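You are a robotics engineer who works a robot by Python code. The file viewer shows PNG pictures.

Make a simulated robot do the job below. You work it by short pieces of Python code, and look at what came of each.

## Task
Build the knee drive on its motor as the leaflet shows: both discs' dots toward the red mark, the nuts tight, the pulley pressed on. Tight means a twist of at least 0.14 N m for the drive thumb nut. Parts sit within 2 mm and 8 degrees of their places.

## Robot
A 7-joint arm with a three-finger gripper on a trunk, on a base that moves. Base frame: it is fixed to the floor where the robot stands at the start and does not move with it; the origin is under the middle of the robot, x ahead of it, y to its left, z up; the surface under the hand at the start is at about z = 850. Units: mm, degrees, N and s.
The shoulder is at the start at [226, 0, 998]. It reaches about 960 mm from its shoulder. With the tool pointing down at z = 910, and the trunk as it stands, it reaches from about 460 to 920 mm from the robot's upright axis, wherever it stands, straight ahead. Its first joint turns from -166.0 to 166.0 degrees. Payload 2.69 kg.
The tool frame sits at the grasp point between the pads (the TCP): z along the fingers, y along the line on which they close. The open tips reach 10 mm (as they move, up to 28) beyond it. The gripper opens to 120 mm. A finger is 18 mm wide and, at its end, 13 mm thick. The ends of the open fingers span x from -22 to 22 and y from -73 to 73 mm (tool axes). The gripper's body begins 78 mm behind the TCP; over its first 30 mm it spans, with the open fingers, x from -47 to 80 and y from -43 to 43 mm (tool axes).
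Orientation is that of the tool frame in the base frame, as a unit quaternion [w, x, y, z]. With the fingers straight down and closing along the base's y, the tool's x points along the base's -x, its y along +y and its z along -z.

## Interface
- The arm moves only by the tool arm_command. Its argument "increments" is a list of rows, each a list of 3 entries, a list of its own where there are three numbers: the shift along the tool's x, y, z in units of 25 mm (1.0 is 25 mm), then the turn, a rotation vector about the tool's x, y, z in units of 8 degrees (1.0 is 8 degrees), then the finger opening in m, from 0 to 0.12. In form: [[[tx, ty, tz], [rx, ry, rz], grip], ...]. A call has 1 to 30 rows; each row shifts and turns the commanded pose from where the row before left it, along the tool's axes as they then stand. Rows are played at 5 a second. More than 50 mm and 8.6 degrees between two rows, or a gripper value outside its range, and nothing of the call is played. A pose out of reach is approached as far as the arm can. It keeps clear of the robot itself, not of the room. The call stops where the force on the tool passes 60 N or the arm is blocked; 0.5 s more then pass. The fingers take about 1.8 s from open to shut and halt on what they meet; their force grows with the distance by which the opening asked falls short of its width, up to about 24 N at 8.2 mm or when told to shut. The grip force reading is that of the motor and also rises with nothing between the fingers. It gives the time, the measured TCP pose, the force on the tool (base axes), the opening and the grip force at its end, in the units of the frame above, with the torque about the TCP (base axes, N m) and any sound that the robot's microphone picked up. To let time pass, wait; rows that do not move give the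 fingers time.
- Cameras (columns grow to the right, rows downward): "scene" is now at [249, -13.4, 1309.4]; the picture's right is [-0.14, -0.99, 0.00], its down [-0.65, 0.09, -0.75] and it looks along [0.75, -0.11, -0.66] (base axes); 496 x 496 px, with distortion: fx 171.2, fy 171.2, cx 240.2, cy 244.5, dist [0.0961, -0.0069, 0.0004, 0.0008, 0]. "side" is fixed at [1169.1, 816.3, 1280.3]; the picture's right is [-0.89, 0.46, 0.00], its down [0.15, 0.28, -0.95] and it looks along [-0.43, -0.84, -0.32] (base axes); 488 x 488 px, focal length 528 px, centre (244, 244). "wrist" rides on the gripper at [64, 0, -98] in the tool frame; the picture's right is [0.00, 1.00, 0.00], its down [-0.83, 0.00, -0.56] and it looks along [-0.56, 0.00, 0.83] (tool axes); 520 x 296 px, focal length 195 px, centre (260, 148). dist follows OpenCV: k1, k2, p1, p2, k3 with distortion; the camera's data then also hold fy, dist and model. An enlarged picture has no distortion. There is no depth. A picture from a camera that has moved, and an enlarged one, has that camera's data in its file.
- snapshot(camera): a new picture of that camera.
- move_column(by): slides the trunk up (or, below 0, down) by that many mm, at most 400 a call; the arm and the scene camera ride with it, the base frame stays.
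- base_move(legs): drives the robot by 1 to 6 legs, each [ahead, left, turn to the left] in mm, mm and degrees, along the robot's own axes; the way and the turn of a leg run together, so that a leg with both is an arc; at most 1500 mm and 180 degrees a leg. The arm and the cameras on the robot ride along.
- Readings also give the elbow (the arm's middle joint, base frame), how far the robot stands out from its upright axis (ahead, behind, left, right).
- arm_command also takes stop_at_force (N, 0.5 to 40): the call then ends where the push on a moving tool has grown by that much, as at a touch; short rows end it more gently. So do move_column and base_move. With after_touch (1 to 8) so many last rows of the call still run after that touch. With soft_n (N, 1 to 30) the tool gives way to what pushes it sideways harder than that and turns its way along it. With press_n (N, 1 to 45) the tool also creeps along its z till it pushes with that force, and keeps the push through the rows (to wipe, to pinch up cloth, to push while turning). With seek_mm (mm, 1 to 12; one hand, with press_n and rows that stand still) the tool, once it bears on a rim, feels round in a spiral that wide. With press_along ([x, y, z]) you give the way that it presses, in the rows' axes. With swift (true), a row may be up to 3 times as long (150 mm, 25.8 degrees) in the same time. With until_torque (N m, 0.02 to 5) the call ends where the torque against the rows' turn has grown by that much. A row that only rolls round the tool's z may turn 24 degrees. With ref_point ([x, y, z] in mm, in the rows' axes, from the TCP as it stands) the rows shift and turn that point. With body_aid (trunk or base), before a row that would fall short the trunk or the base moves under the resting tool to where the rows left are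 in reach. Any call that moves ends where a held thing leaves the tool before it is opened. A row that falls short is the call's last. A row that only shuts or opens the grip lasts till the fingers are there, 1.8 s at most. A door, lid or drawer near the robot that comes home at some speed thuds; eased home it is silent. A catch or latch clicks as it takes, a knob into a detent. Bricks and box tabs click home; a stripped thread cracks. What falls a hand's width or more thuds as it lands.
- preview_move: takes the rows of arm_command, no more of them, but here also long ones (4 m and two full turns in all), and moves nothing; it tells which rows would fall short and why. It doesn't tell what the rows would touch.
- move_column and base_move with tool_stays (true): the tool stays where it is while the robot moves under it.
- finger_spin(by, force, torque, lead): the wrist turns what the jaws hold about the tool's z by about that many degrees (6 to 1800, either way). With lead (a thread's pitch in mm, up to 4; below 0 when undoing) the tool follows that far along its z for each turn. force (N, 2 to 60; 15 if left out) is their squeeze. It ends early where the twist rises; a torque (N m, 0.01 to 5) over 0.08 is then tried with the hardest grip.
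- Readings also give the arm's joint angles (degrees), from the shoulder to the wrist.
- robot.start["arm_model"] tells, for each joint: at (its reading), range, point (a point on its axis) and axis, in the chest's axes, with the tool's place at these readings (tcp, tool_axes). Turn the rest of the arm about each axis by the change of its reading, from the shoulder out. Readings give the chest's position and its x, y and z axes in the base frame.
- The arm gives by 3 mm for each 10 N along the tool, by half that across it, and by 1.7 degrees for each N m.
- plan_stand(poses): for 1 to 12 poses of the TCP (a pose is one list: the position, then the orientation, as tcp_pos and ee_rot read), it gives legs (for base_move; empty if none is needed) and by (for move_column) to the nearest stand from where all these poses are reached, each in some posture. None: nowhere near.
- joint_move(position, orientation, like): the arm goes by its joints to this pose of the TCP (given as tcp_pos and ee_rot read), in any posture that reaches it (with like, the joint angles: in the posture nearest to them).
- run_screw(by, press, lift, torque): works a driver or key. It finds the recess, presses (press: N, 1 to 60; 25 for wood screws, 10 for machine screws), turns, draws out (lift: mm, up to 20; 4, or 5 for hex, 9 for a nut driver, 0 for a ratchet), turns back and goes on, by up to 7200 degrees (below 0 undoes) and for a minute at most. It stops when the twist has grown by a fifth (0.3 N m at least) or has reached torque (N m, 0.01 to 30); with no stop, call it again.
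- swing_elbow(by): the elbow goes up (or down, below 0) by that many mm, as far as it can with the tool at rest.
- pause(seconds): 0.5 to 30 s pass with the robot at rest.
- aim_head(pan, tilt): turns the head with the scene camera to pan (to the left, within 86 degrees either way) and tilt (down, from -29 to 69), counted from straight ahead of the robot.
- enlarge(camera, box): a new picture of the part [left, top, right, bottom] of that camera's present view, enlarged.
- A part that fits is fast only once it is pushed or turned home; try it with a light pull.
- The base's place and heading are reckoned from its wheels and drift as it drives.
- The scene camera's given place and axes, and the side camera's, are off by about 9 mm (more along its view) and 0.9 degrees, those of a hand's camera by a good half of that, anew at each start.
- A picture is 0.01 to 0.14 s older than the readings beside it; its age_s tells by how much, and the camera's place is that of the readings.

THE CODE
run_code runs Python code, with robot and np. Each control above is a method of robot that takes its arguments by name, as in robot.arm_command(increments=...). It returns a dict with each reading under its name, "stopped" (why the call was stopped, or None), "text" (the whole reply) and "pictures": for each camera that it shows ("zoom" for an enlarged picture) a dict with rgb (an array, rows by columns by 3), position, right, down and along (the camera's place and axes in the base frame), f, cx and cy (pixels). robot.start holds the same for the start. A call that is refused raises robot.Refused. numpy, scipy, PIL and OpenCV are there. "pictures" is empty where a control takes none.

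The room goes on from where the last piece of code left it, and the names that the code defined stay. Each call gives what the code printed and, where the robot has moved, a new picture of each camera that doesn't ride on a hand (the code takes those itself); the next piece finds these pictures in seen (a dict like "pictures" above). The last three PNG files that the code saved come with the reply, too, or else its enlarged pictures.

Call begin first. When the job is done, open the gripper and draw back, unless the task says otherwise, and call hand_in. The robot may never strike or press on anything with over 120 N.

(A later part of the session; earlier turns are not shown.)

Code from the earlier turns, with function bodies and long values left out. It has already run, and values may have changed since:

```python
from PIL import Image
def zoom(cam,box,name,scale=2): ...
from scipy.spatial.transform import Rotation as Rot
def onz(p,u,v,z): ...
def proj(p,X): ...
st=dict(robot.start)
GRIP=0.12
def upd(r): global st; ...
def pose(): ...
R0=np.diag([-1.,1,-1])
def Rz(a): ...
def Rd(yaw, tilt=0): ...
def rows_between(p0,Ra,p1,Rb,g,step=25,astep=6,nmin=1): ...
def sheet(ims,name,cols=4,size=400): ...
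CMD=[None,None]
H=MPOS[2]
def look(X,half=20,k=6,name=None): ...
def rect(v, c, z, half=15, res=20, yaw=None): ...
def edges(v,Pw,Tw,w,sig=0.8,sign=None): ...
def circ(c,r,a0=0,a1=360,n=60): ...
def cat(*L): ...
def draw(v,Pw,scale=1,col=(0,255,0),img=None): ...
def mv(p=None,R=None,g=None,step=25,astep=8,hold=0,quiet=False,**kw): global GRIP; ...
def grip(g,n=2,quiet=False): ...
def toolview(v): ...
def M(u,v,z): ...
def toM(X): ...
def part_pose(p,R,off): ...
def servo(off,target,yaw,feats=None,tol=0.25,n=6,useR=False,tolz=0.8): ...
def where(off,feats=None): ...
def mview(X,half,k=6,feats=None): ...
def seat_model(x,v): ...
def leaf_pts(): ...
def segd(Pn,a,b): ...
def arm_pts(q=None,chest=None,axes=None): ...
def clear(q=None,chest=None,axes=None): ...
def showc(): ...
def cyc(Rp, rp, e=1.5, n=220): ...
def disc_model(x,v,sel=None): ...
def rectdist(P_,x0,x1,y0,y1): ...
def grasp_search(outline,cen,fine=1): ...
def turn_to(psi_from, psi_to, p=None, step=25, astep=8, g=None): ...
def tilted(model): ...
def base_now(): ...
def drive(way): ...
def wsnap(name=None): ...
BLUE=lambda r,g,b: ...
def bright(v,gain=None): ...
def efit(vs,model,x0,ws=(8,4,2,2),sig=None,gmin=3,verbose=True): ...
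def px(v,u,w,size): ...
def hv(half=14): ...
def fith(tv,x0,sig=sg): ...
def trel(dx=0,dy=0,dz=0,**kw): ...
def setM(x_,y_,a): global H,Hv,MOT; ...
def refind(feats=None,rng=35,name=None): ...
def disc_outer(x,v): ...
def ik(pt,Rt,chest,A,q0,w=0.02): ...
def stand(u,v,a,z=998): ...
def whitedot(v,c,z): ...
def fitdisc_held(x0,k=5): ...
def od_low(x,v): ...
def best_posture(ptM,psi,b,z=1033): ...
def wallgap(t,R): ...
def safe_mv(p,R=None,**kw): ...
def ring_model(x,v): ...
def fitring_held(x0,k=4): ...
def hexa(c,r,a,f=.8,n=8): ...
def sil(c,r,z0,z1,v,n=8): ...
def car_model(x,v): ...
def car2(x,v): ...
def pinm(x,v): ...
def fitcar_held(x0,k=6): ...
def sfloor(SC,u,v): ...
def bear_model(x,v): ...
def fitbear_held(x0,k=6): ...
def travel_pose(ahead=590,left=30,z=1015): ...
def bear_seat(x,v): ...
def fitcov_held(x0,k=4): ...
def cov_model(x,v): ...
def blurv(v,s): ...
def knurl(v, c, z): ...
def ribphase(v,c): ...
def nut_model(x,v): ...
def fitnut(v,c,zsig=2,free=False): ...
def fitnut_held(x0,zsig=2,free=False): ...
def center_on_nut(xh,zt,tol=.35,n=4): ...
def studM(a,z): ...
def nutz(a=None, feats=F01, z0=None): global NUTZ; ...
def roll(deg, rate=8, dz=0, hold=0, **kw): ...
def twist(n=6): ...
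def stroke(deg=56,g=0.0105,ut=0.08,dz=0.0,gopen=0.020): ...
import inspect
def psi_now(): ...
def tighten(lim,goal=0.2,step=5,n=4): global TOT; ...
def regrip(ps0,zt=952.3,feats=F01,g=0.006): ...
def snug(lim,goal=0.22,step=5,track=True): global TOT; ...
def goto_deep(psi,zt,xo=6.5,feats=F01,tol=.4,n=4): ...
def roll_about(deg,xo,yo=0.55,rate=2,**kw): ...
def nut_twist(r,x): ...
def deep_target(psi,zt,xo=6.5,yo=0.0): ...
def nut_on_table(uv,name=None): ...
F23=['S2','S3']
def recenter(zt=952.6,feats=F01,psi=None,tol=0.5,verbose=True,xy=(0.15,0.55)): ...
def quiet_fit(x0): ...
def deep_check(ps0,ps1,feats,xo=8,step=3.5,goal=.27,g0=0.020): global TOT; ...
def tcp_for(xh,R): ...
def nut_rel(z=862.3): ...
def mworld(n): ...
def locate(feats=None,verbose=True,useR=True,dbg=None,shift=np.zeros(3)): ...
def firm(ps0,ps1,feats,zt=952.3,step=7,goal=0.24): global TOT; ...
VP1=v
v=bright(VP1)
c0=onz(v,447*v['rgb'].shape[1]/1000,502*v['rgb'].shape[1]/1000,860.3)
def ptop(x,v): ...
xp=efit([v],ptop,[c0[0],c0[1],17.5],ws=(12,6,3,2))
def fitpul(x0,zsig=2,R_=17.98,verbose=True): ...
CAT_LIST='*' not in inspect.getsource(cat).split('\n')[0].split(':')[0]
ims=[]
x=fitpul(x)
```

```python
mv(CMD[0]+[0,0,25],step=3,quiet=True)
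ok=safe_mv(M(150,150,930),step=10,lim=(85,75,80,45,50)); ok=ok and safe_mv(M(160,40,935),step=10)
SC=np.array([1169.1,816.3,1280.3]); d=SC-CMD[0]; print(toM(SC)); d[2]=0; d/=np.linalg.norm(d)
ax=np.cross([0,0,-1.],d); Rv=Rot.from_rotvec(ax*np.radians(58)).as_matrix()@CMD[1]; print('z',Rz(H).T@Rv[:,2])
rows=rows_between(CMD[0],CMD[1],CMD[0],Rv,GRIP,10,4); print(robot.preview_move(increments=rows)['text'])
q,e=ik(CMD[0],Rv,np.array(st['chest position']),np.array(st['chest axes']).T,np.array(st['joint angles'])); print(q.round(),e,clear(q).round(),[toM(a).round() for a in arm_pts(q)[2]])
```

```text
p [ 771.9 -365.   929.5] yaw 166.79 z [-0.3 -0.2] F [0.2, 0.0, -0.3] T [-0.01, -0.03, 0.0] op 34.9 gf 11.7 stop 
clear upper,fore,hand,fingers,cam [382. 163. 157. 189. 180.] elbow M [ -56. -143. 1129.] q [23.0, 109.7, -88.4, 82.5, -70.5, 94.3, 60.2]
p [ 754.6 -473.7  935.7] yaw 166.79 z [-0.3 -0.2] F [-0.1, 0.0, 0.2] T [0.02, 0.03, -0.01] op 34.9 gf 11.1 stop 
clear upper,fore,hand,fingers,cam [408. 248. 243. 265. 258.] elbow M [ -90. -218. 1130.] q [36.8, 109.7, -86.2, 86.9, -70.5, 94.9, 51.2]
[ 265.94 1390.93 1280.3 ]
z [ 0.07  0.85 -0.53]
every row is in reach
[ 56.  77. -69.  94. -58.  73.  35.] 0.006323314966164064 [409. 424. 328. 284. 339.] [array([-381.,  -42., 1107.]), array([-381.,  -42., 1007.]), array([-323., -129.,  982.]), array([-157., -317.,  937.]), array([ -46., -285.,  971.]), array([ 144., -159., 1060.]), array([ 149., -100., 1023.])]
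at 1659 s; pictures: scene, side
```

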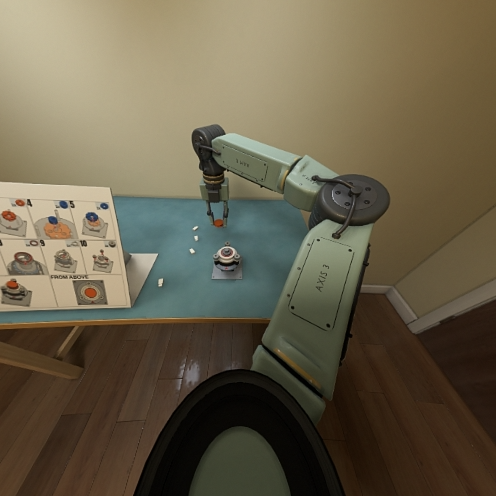

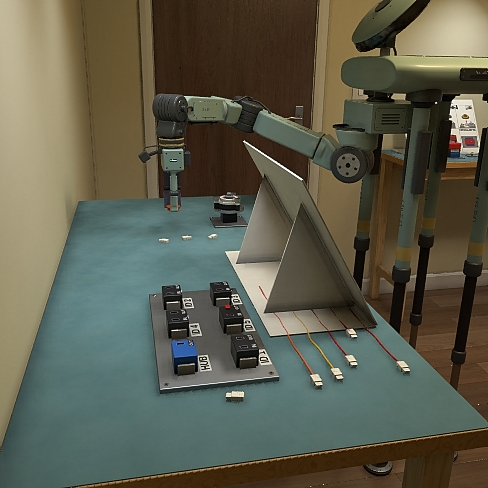

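```python
ims=[]; R_UP=CMD[1].copy()
mv(M(160,40,985),step=10,quiet=True)
for a in (15,30,44,56):
    r=mv(R=Rot.from_rotvec(ax*np.radians(a)).as_matrix()@R_UP,astep=3,hold=1,quiet=True); showc()
    if r['stopped'] or st['elbow'][2]<975: break
x=fitpul(x)
sp=robot.snapshot(camera='side')['pictures']['side']
p,R=pose(); Xb=p+R@R0@np.array([x[0],x[1],x[2]-10]); dd=Xb-np.array(sp['position']); c=[sp['cx']+sp['f']*(dd@sp['right'])/(dd@sp['along']),sp['cy']+sp['f']*(dd@sp['down'])/(dd@sp['along'])]; print(c)
Z=zoom('side',[c[0]-18,c[1]-18,c[0]+18,c[1]+18],'s.png')
```

```text
clear upper,fore,hand,fingers,cam [409. 306. 266. 266. 266.] elbow M [-108. -251. 1120.] q [42.9, 107.2, -77.3, 86.3, -64.2, 91.4, 48.1]
clear upper,fore,hand,fingers,cam [409. 350. 284. 274. 289.] elbow M [-123. -286. 1077.] q [48.5, 99.6, -72.6, 89.1, -60.8, 84.7, 45.4]
clear upper,fore,hand,fingers,cam [409. 387. 300. 269. 308.] elbow M [-137. -308. 1026.] q [52.5, 91.1, -69.2, 91.5, -57.7, 78.7, 42.0]
clear upper,fore,hand,fingers,cam [409. 415. 312. 266. 323.] elbow M [-148. -318.  980.] q [54.7, 83.6, -66.9, 92.7, -54.8, 74.6, 38.5]
  pulley in hand [ -0.71  -0.   -18.65] res 0.34
[np.float64(159.060976983761), np.float64(195.23614218551478)]
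at 1666 s; pictures: scene, side, s.png
```

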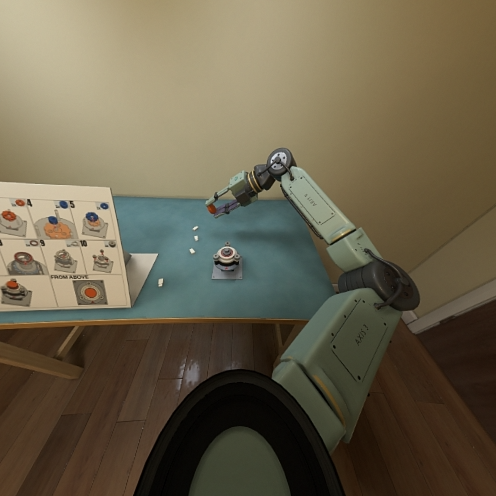

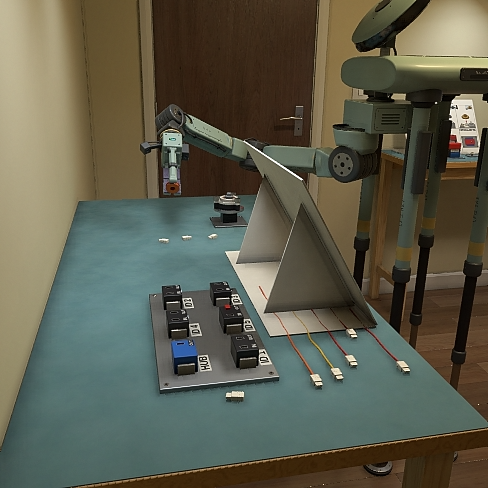

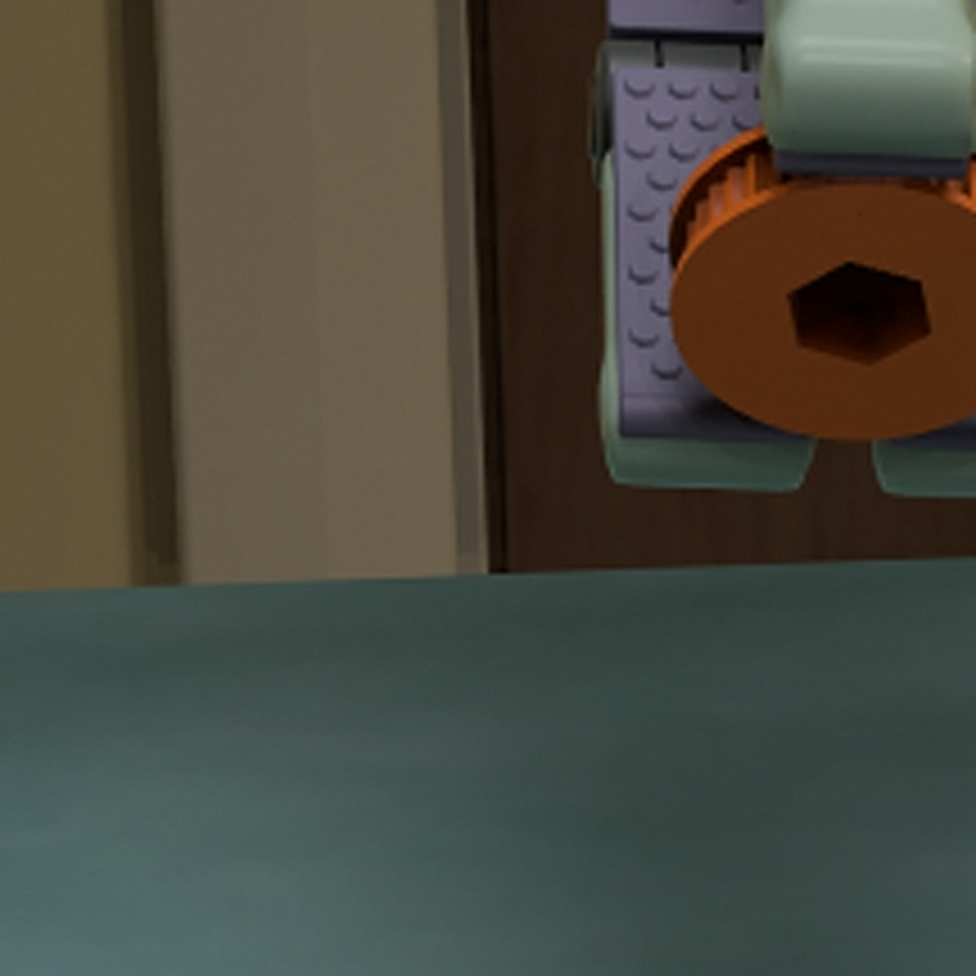

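```python
Z=zoom('side',[172.8-16,188.7-16,172.8+16,188.7+16],'s.png')
V=dict(Z); V={k:(np.array(a) if k in('position','right','down','along') else a) for k,a in V.items()}; V['cx']-=.5; V['cy']-=.5
p,R=pose(); Rh=R@R0
# side camera expressed in the hand frame
VH=dict(V); VH['position']=Rh.T@(V['position']-p); 
for k in('right','down','along'): VH[k]=Rh.T@V[k]
g=V['rgb'].astype(float); print(V['rgb'].shape)
# plane view of the underside in hand axes
cpx=np.array([V['rgb'].shape[1]/2,V['rgb'].shape[0]/2]); C=onz(VH,*cpx,-30); print(C)
im=rect(VH,C,-30,25,20,yaw=0); 
im=np.clip((im/255.)**.6*255,0,255).astype(np.uint8); Image.fromarray(im).save('r.png')
```

```text
(488, 488, 3)
[ 30.44 -28.84 -30.  ]
at 1666 s; pictures: s.png, r.png
```

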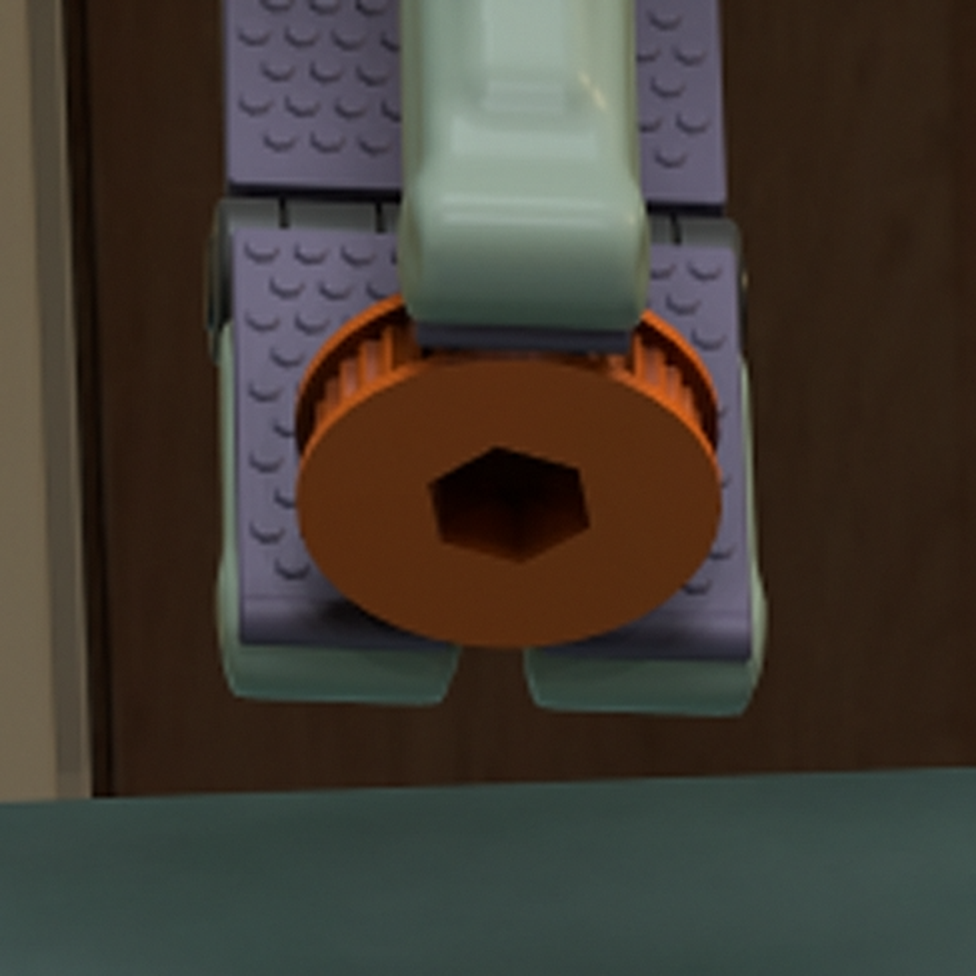

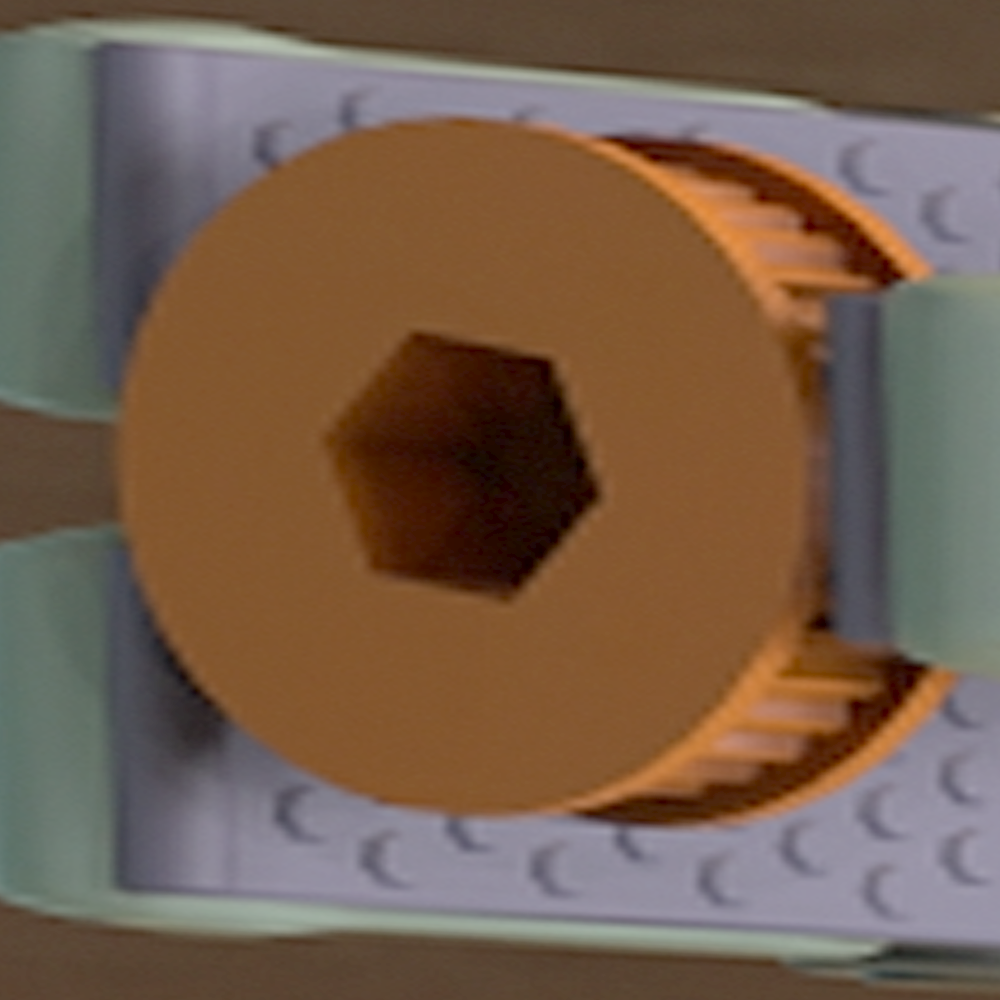

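```python
def pm(x,v):
    return cat(hexa([x[0],x[1],-30],x[2],x[3],f=.7,n=8),circ([x[0],x[1],-30],x[4],-60,150,30),circ([x[0],x[1],-30],x[4],170,230,10))
VB=dict(VH); VB['rgb']=np.clip((VH['rgb']/255.)**.6*255,0,255).astype(np.uint8)
xq=efit([VB],pm,[C[0]+1.65,C[1]+1.9,6.15,-11,17.3],ws=(5,3,2))
# affine check with the rim and the pad edge
pts=np.array([[415,332],[553,362],[602,495],[510,603],[372,572],[323,438]],float); P=np.stack([467-pts[:,1],462.5-pts[:,0]],1)
a=np.radians(19-60*np.arange(6)); Q=np.stack([np.cos(a),np.sin(a)],1); A=np.linalg.lstsq(Q,P,rcond=None)[0].T
ex=np.linalg.solve(A,[845,21]); print('pad edge in regular-hex frame %.2f'%np.degrees(np.arctan2(ex[1],ex[0])))
HEXH=-11-np.degrees(np.arctan2(ex[1],ex[0])); print('flat normal in hand',HEXH)
for a_ in (40,20,0):
    r=mv(R=Rot.from_rotvec(ax*np.radians(a_)).as_matrix()@R_UP,astep=3,hold=1,quiet=True)
showc(); ims=[]
ok=safe_mv(M(-12,0,1000),Rd(H-168),step=12,hold=3)
x=fitpul([.3,.1,-19.9]); wsnap('w.png'); refind(F23,6); locate(F23,useR=False); sheet(ims,'n.png',1,700)
```

```text
fit [ 32.15 -27.02   6.01 -12.35  17.52] med res 0.54 inl 0.76
pad edge in regular-hex frame 0.56
flat normal in hand -11.557460766609198
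clear upper,fore,hand,fingers,cam [408. 263. 243. 250. 246.] elbow M [ -93. -209. 1151.] q [36.1, 112.4, -82.9, 83.3, -68.6, 98.9, 50.0]
p [ 578.4 -474.1 1000.1] yaw 178.28 z [ 0.1 -0.2] F [-0.34, 0.07, -0.56] T [0.02, 0.01, 0.0] op 34.9 gf 11.5 stop 
clear upper,fore,hand,fingers,cam [409. 270. 243. 243. 231.] elbow M [-188. -307. 1163.] q [59.5, 112.9, -66.2, 117.5, -58.6, 98.8, 53.5]
  pulley in hand [ -0.89  -0.03 -18.21] res 0.40
  coarse [ 0.36  0.12  1.38 -1.2 ]
  motor [ 591.36 -476.53  -13.32] screw distance 83.72934682163815
loc ['S2', 'S3'] p [ 579.1  -473.39 1000.  ] yaw 178.39 tilt [ 0.07 -0.15] vs reading [0.02 0.04 0.44] maxres 0.1
at 1676 s; pictures: scene, side, w.png, n.png
```

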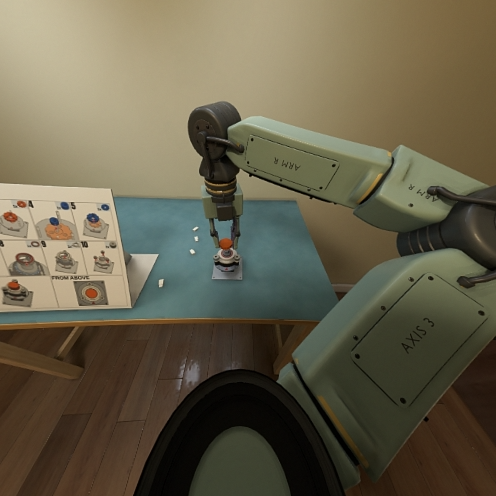

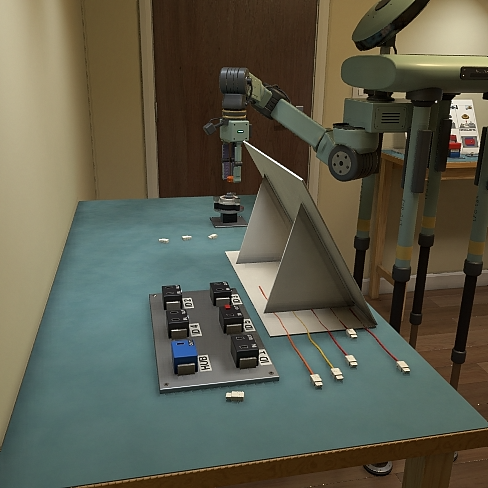

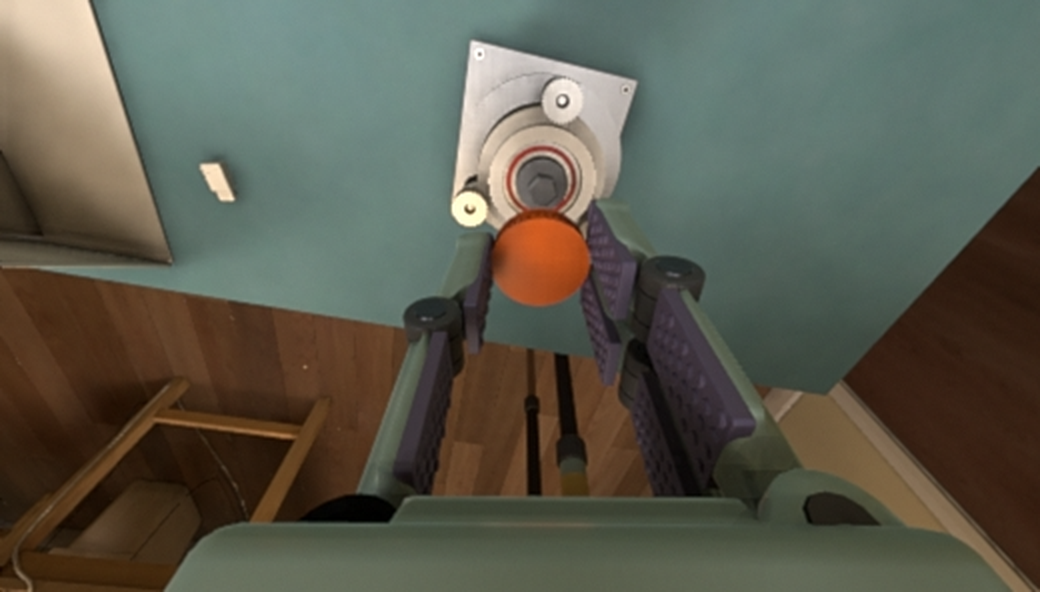

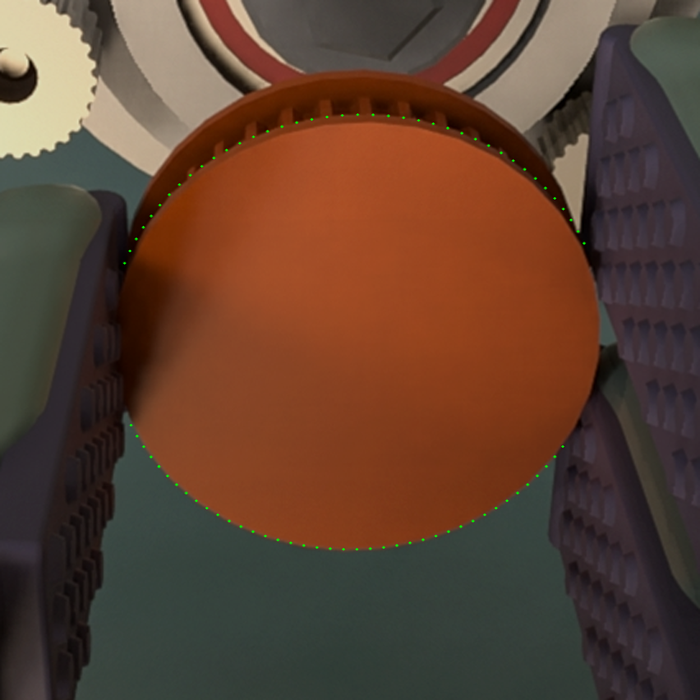

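```python
ims=[]
def fitpul2(x0,zsig=.5,h=10.0,verbose=True):
    p,R=pose(); v=bright(look(p+R@R0@np.array(x0[:3],float),27,6)); tv=toolview(v)
    def m(x,v): return cat(circ(x[:3],17.98,-66,58,40),circ([x[0],x[1],x[2]-h],17.98,128,236,40))
    x=efit([tv],m,np.array(x0[:3],float),ws=(6,3,2),sig=[5,5,zsig],verbose=False)
    e,n_,g=edges(tv,*m(x,tv),2); sc=np.median(np.abs(((proj(tv,m(x,tv)[0])-e)*n_).sum(1)))
    ims.append(draw(tv,np.vstack([m(x,tv)[0],circ(x[:3],17.98,128,236,20)[0]]),2))
    if verbose: print('  pulley in hand',x,'res %.2f'%sc)
    return x
xa=fitpul2([.38,.1,-19.9],.01); xb=fitpul2([.38,.1,-19.9],2)
v=bright(mview(M(0,0,934),17,6,F23)); im=rect(v,M(0,0,0),937,14,30); g_=im.astype(float); im=np.clip((g_-np.percentile(g_,2))/(np.percentile(g_,70)-np.percentile(g_,2))*200,0,255).astype(np.uint8)
def hm(x,v): return hexa([x[0],x[1],937],x[2],x[3],f=.7)
c=M(0,-.2,937); xh_=efit([v],hm,[c[0],c[1],5,H],ws=(4,3,2),gmin=1); print(toM([xh_[0],xh_[1],937]),xh_[2],xh_[3]-H)
def bm(x,v): return circ([x[0],x[1],921.9],x[2],n=60)
ims+= [im,draw(v,hm(xh_,v)[0],1)]
sheet(ims,'n.png',2,750)
```

```text
pulley in hand [  0.39   0.04 -19.9 ] res 0.25
  pulley in hand [  0.5    0.04 -20.13] res 0.18
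fit [ 590.92 -476.47    5.42  -13.19] med res 0.18 inl 0.90
[ -0.44  -0.04 937.  ] 5.418921132675437 0.12424657387727223
at 1676 s; pictures: n.png
```

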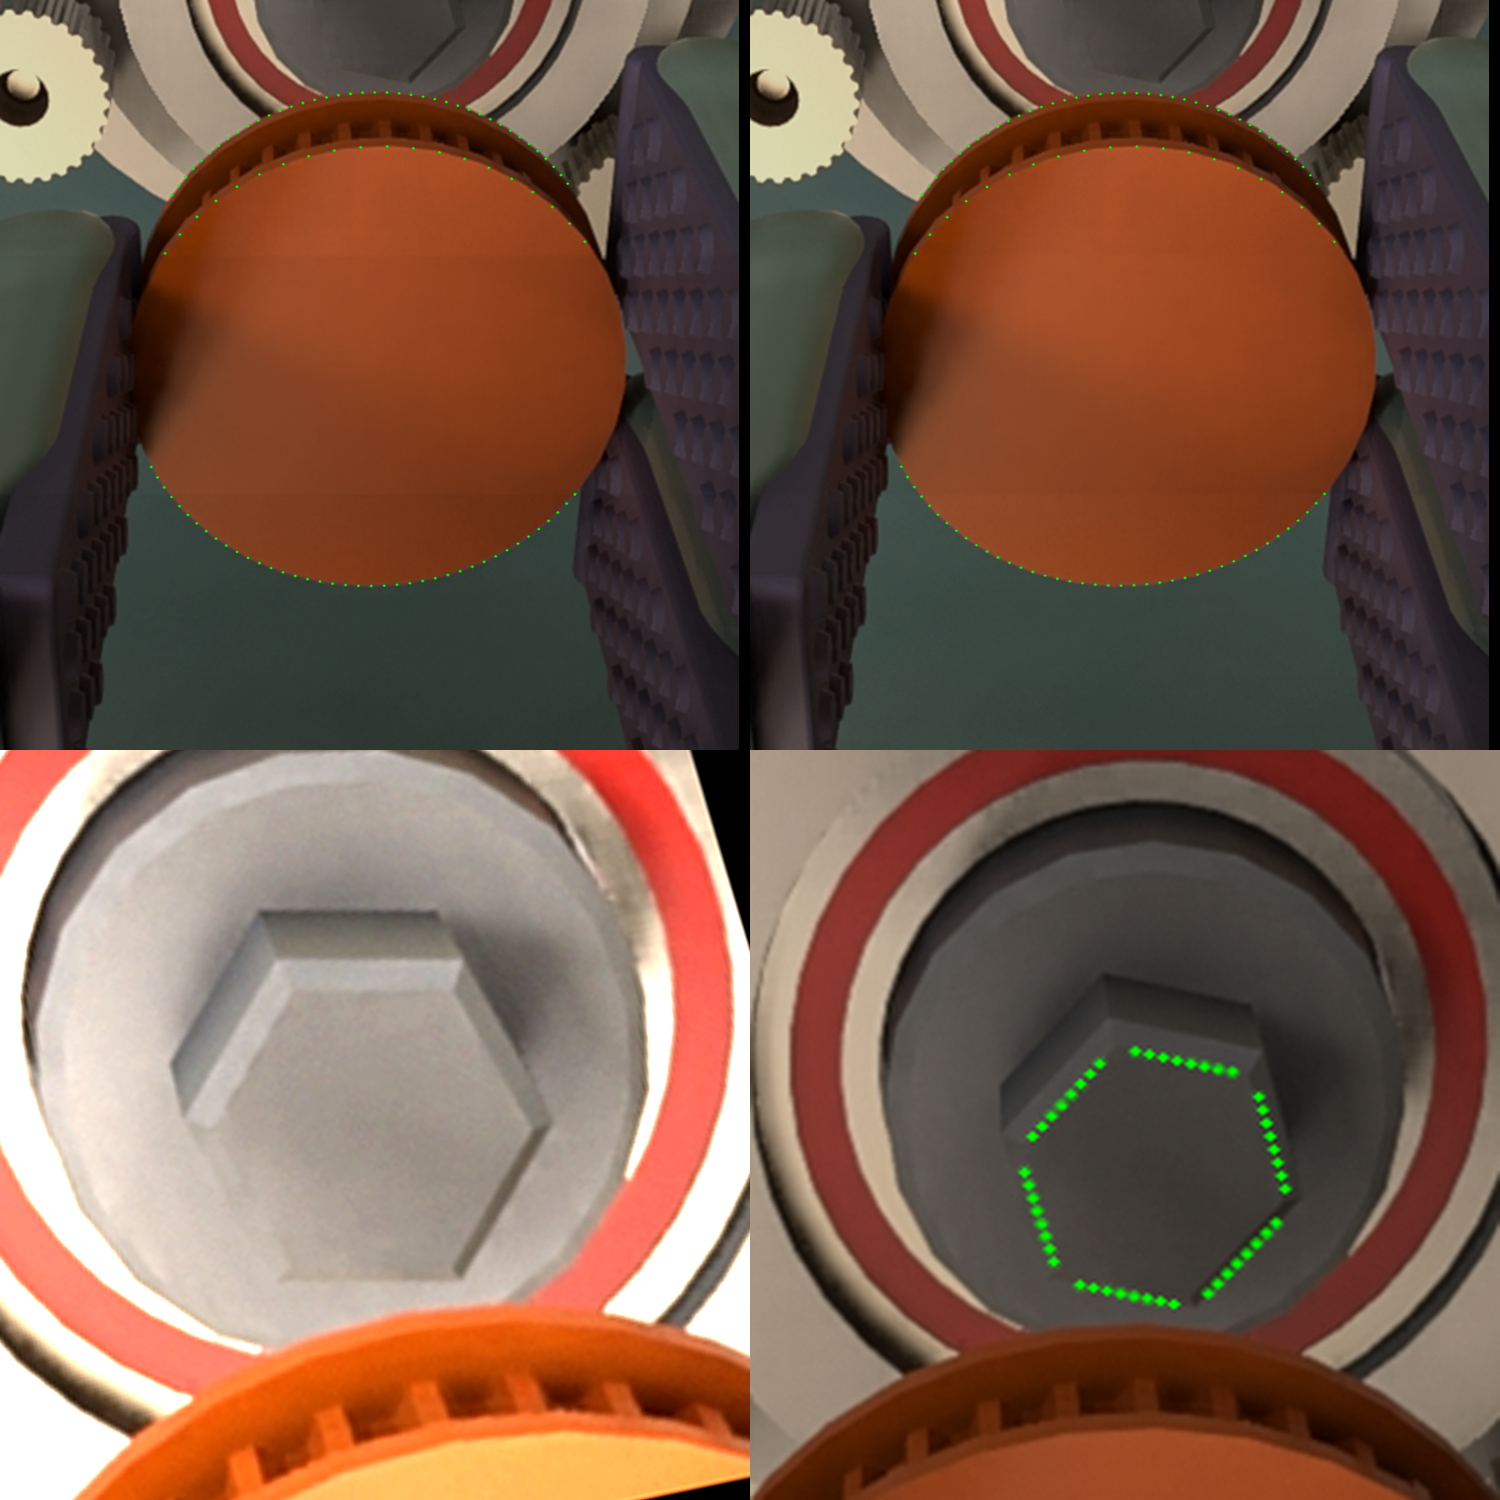

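```python
ims=[]; off=np.array([.42,.06,-30.0]); HC=(-.3,-.1); PS=-167.7
mv(M(HC[0],HC[1],975),Rd(H+PS),step=8,quiet=True,hold=2)
p,R=servo(off,M(*HC,939),H+PS,F23,tol=.3,n=7)
X=where(off,F23); e=X[:2]-HC; print('err',e)
zoom('side',[208,175,252,219],'s0.png')
if np.hypot(*e)<.55:
    r=mv(CMD[0]+[0,0,929.5-X[2]],step=1,hold=2,stop_at_force=4)
    X=where(off,F23); x=fitpul2([.42,.06,-20],1)
zoom('side',[208,175,252,219],'s.png'); sheet(ims,'n.png',1,700)
```

```text
servo err (M axes) [ 0.73  0.17 -6.64] yaw err 0.10 tilt [ 0.01 -0.13]
  servo err (M axes) [ 0.6  -0.25 -0.25] yaw err 0.07 tilt [-0.02 -0.23]
  servo err (M axes) [-0.31 -0.13 -0.2 ] yaw err 0.09 tilt [ 0.06 -0.16]
  servo err (M axes) [-0.32 -0.12 -0.2 ] yaw err 0.09 tilt [ 0.06 -0.16]
  servo err (M axes) [-0.32 -0.13 -0.19] yaw err 0.09 tilt [ 0.06 -0.16]
  servo err (M axes) [ 0.2  -0.65  0.29] yaw err 0.07 tilt [ 0.   -0.16]
  servo err (M axes) [ 0.19 -0.67  0.29] yaw err 0.09 tilt [ 0.   -0.16]
  part at [ -0.49   0.57 938.7 ] yaw-H -167.79 tilt [ 0.   -0.16]
err [-0.19  0.67]
Traceback (most recent call last):
  File "code168", line 9, in <module>
    zoom('side',[208,175,252,219],'s.png'); sheet(ims,'n.png',1,700)
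                                            ~~~~~^^^^^^^^^^^^^^^^^^^
  File "code12", line 20, in sheet
    S_.save(name)
    ~~~~~~~^^^^^^
ValueError: cannot write empty image
at 1684 s; pictures: scene, side, s0.png, s.png
```

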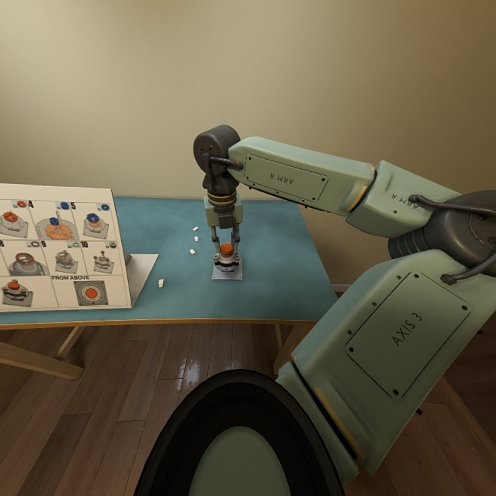

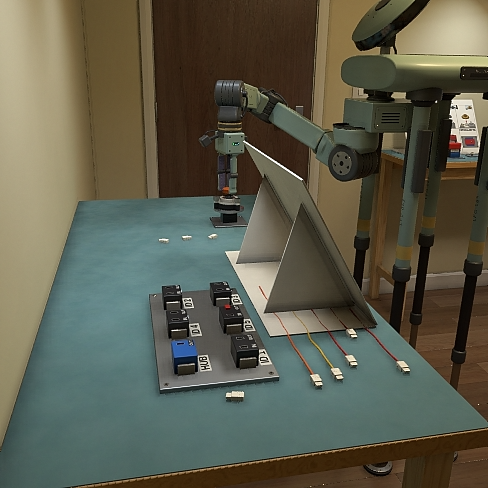

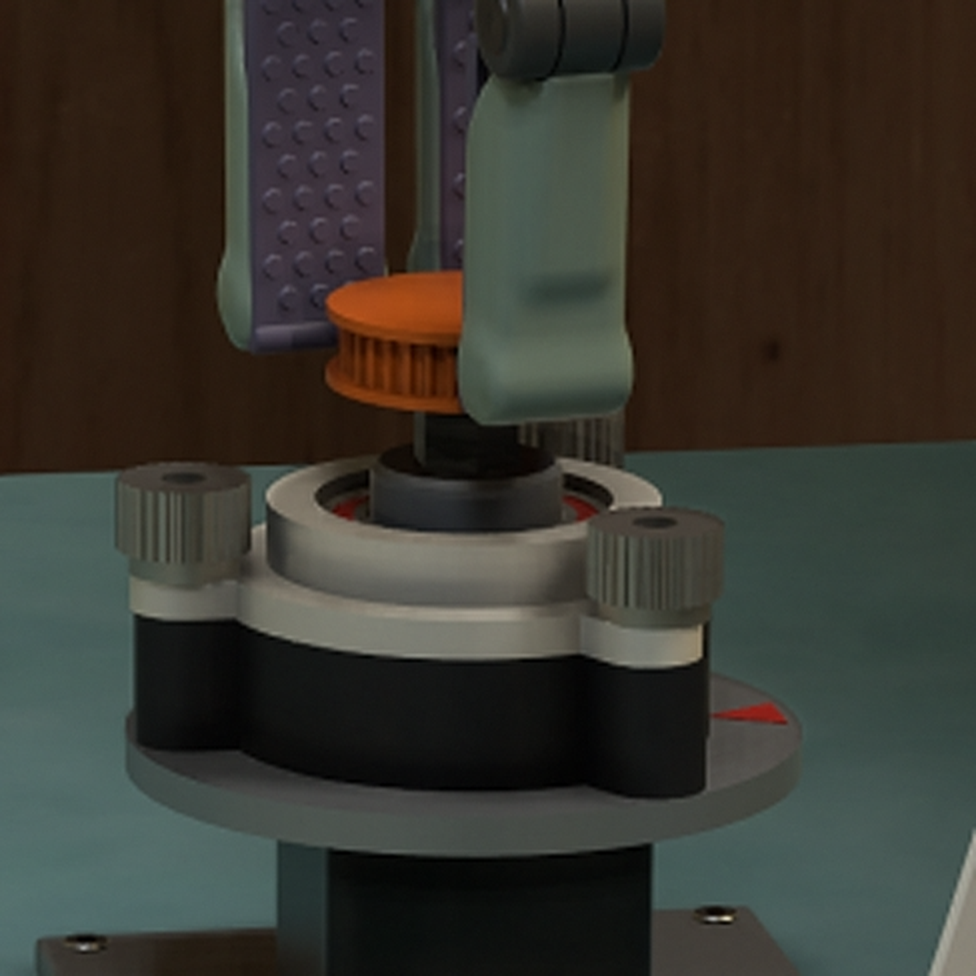

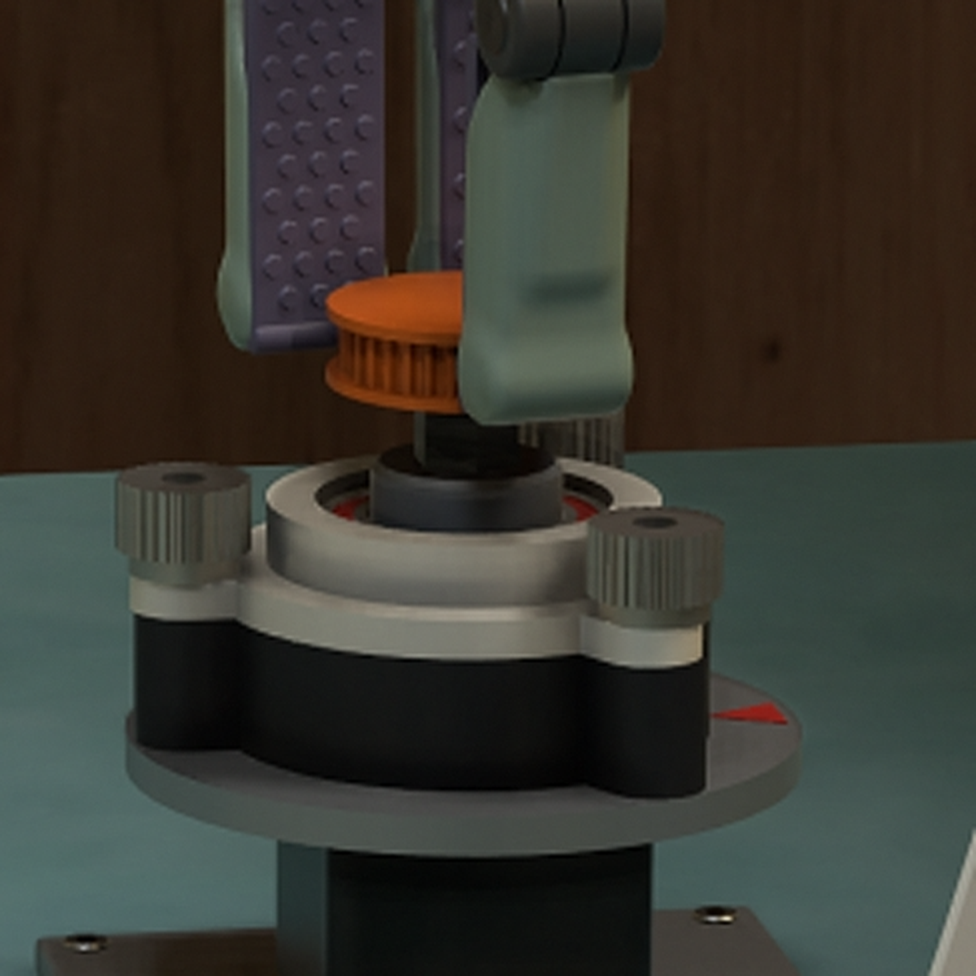

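```python
ims=[]
p,R=servo(off,M(*HC,938.7),H+PS,F23,tol=.4,n=6)
X=where(off,F23); e=X[:2]-HC; print('err',e)
if np.hypot(*e)<.55:
    r=mv(CMD[0]+[0,0,929.5-X[2]],step=1,hold=2,stop_at_force=4)
    X=where(off,F23)
x=fitpul2([.42,.06,-20],1)
zoom('side',[208,175,252,219],'s.png'); sheet(ims,'n.png',1,700)
```

```text
servo err (M axes) [ 0.19 -0.67 -0.  ] yaw err 0.09 tilt [ 0.   -0.16]
  servo err (M axes) [0.28 0.31 0.08] yaw err 0.08 tilt [ 0.04 -0.19]
  servo err (M axes) [0.27 0.31 0.08] yaw err 0.08 tilt [ 0.04 -0.19]
  servo err (M axes) [-0.7   0.28  0.13] yaw err 0.07 tilt [ 0.06 -0.21]
  servo err (M axes) [0.3  0.29 0.15] yaw err 0.10 tilt [ 0.04 -0.18]
  servo err (M axes) [0.3  0.27 0.17] yaw err 0.10 tilt [ 0.04 -0.19]
  part at [ -0.6   -0.37 938.53] yaw-H -167.80 tilt [ 0.04 -0.19]
err [-0.3  -0.27]
p [ 593.3 -475.6  960.3] yaw 178.85 z [-0.  -0.1] F [-0.12, -0.04, -0.25] T [-0.03, -0.02, 0.0] op 34.9 gf 11.4 stop 
  part at [  0.41   0.17 929.78] yaw-H -167.77 tilt [ 0.04 -0.14]
  pulley in hand [  0.29   0.08 -19.93] res 0.22
at 1692 s; pictures: scene, side, s.png, n.png
```

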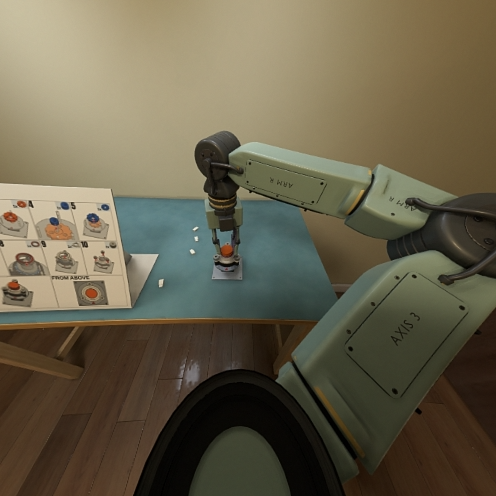

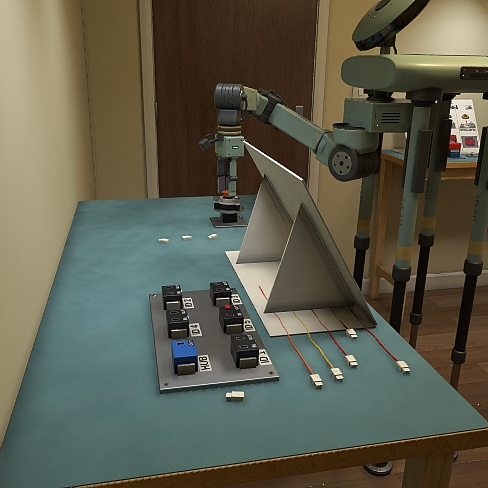

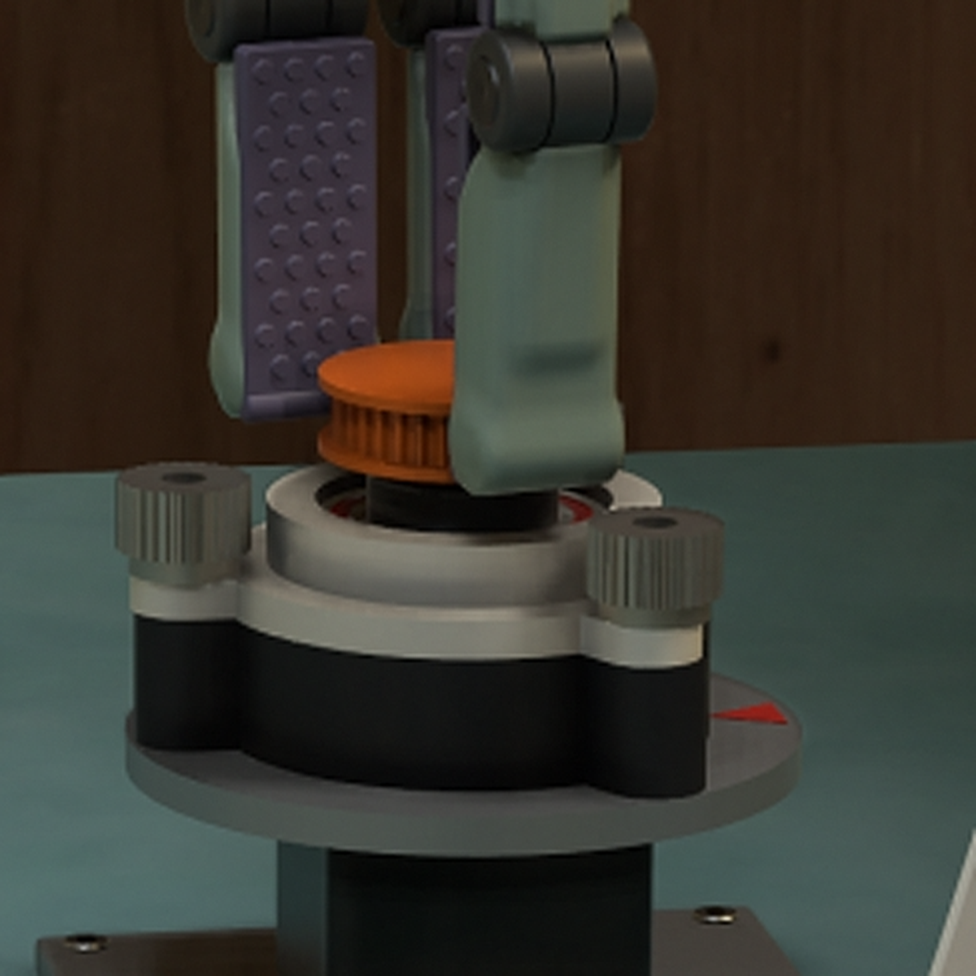

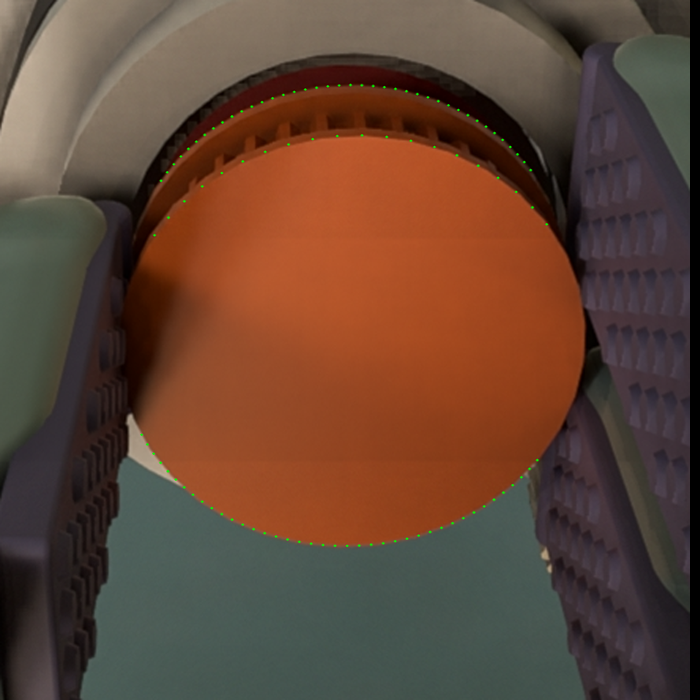

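```python
ims=[]
r=mv(CMD[0]+[0,0,-4.5],step=.6,hold=2,stop_at_force=8); print(r['text'])
x=fitpul2([.35,.06,-19.9],1.5); X=where([x[0],x[1],x[2]-10],F23)
zoom('side',[208,175,252,219],'s.png'); sheet(ims,'n.png',1,700)
```

```text
>> heard: snap
p [ 591.2 -478.2  958.4] yaw 178.85 z [-0.  -0.2] F [0.0, -0.33, 7.72] T [-0.08, 0.04, 0.0] op 34.9 gf 11.0 stop 
clock: 1694.3
tcp_pos: [591.2, -478.2, 958.4]
ee_rot: [0.002, 1.0, -0.01, 0.0]
force: [0.9, 0.0, 8.4]
mean force: [0.0, -0.33, 7.72]
torque: [-0.08, 0.04, 0.0]
opening: 34.9
grip_force: 11.0
joint angles: [58.4, 110.3, -71.5, 119.2, -63.5, 95.3, 52.9]
elbow: [344.8, -734.8, 1145.7]
joints allow a turn about the tool's z of: [120.0, -230.0]
trunk travel left (down, up): [-584.0, 30.0]
robot x, y, heading: [-8.6, -376.9, -13.4]
stands out: [694.0, 306.0, 306.0, 334.0]
chest position: [114.1, -406.2, 1009.7]
chest axes: [[0.9724, -0.2332, 0.0005], [0.2332, 0.9724, 0.0001], [-0.0005, 0.0001, 1.0]]
head pan, tilt: [0.1, 45.0]
heard: snap
  pulley in hand [  0.28   0.09 -19.88] res 0.19
  part at [  0.29   0.03 928.67] yaw-H -167.77 tilt [ 0.05 -0.25]
at 1694 s; pictures: scene, side, s.png, n.png
```

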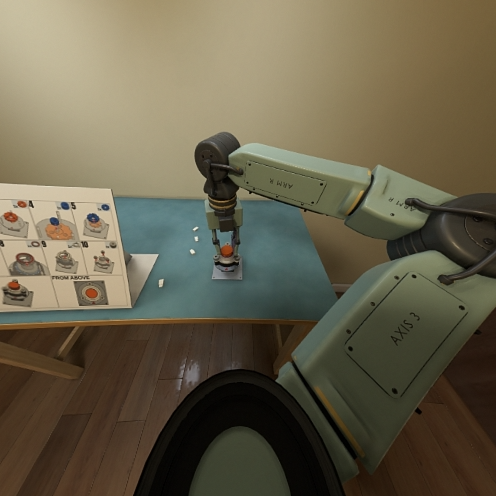

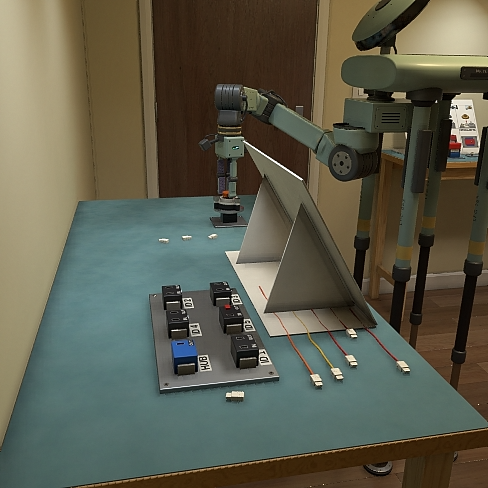

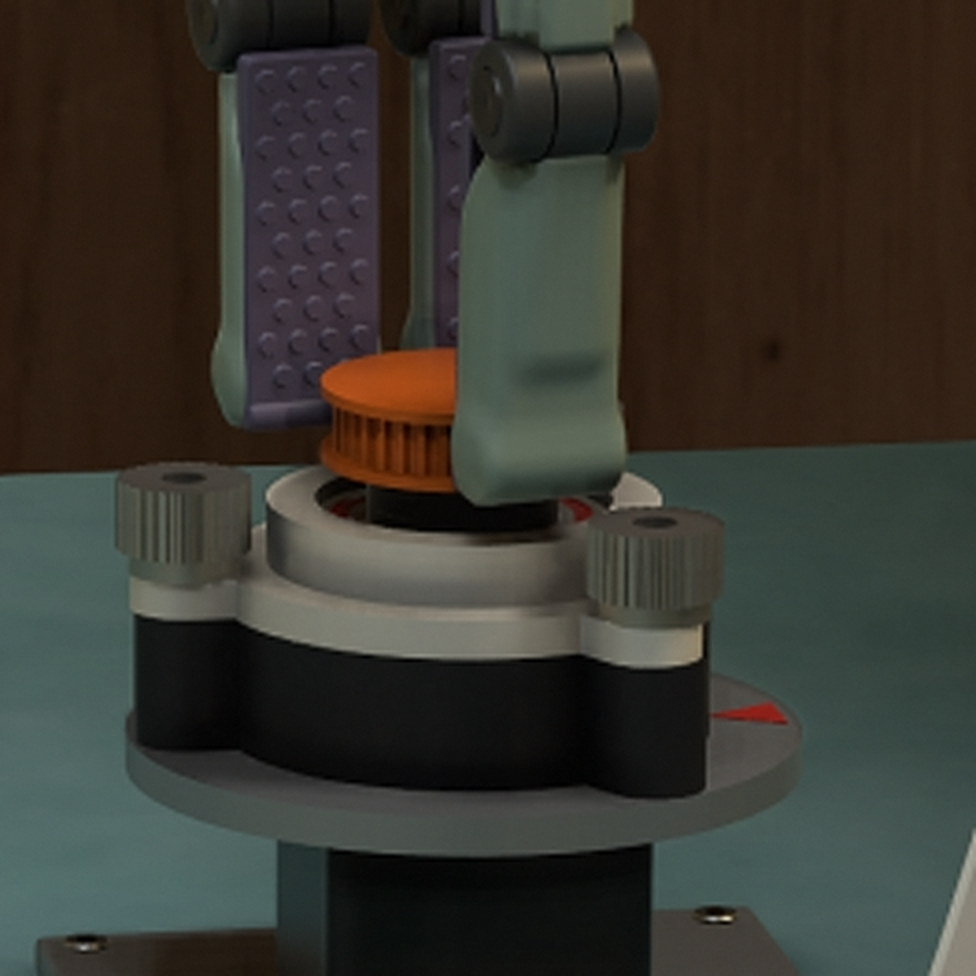

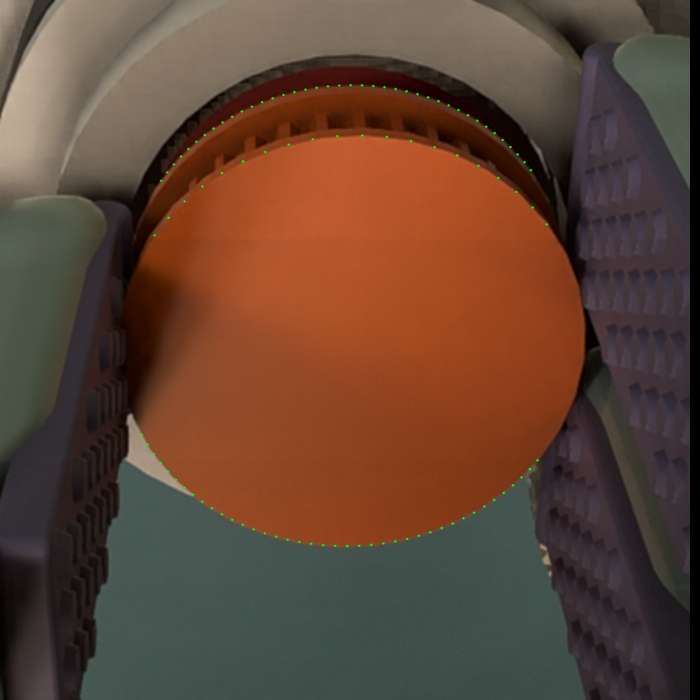

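```python
mv(CMD[0]+[0,0,2.4],step=.8,hold=3,quiet=True); print(twist(2)[1])
for i in range(6):
    mv(CMD[0]+[0,0,.5],step=.5,hold=2,quiet=True); T,F=twist(2); X=where(off,F23); print('F',F)
    if F[2]<-1.8: break
x=fitpul2([.3,.08,-19.9],1.5)
zoom('side',[208,175,252,219],'s.png')
```

```text
[-0.02 -0.15  2.56]
  part at [  0.11   0.04 928.58] yaw-H -167.77 tilt [ 0.01 -0.15]
F [-0.07  0.06  0.15]
  part at [  0.12   0.04 928.57] yaw-H -167.77 tilt [ 0.01 -0.15]
F [-0.09 -0.08  0.2 ]
  part at [  0.12   0.05 928.57] yaw-H -167.78 tilt [ 0.01 -0.15]
F [-0.01 -0.13  0.1 ]
  part at [  0.1    0.06 929.36] yaw-H -167.79 tilt [ 0.02 -0.14]
F [-0.09  0.19 -0.6 ]
  part at [  0.1    0.06 929.36] yaw-H -167.80 tilt [ 0.02 -0.14]
F [ 0.1   0.03 -0.59]
  part at [  0.12   0.05 929.58] yaw-H -167.79 tilt [ 0.01 -0.17]
F [-0.2   0.27 -2.34]
  pulley in hand [  0.27   0.09 -19.86] res 0.19
at 1707 s; pictures: scene, side, s.png
```

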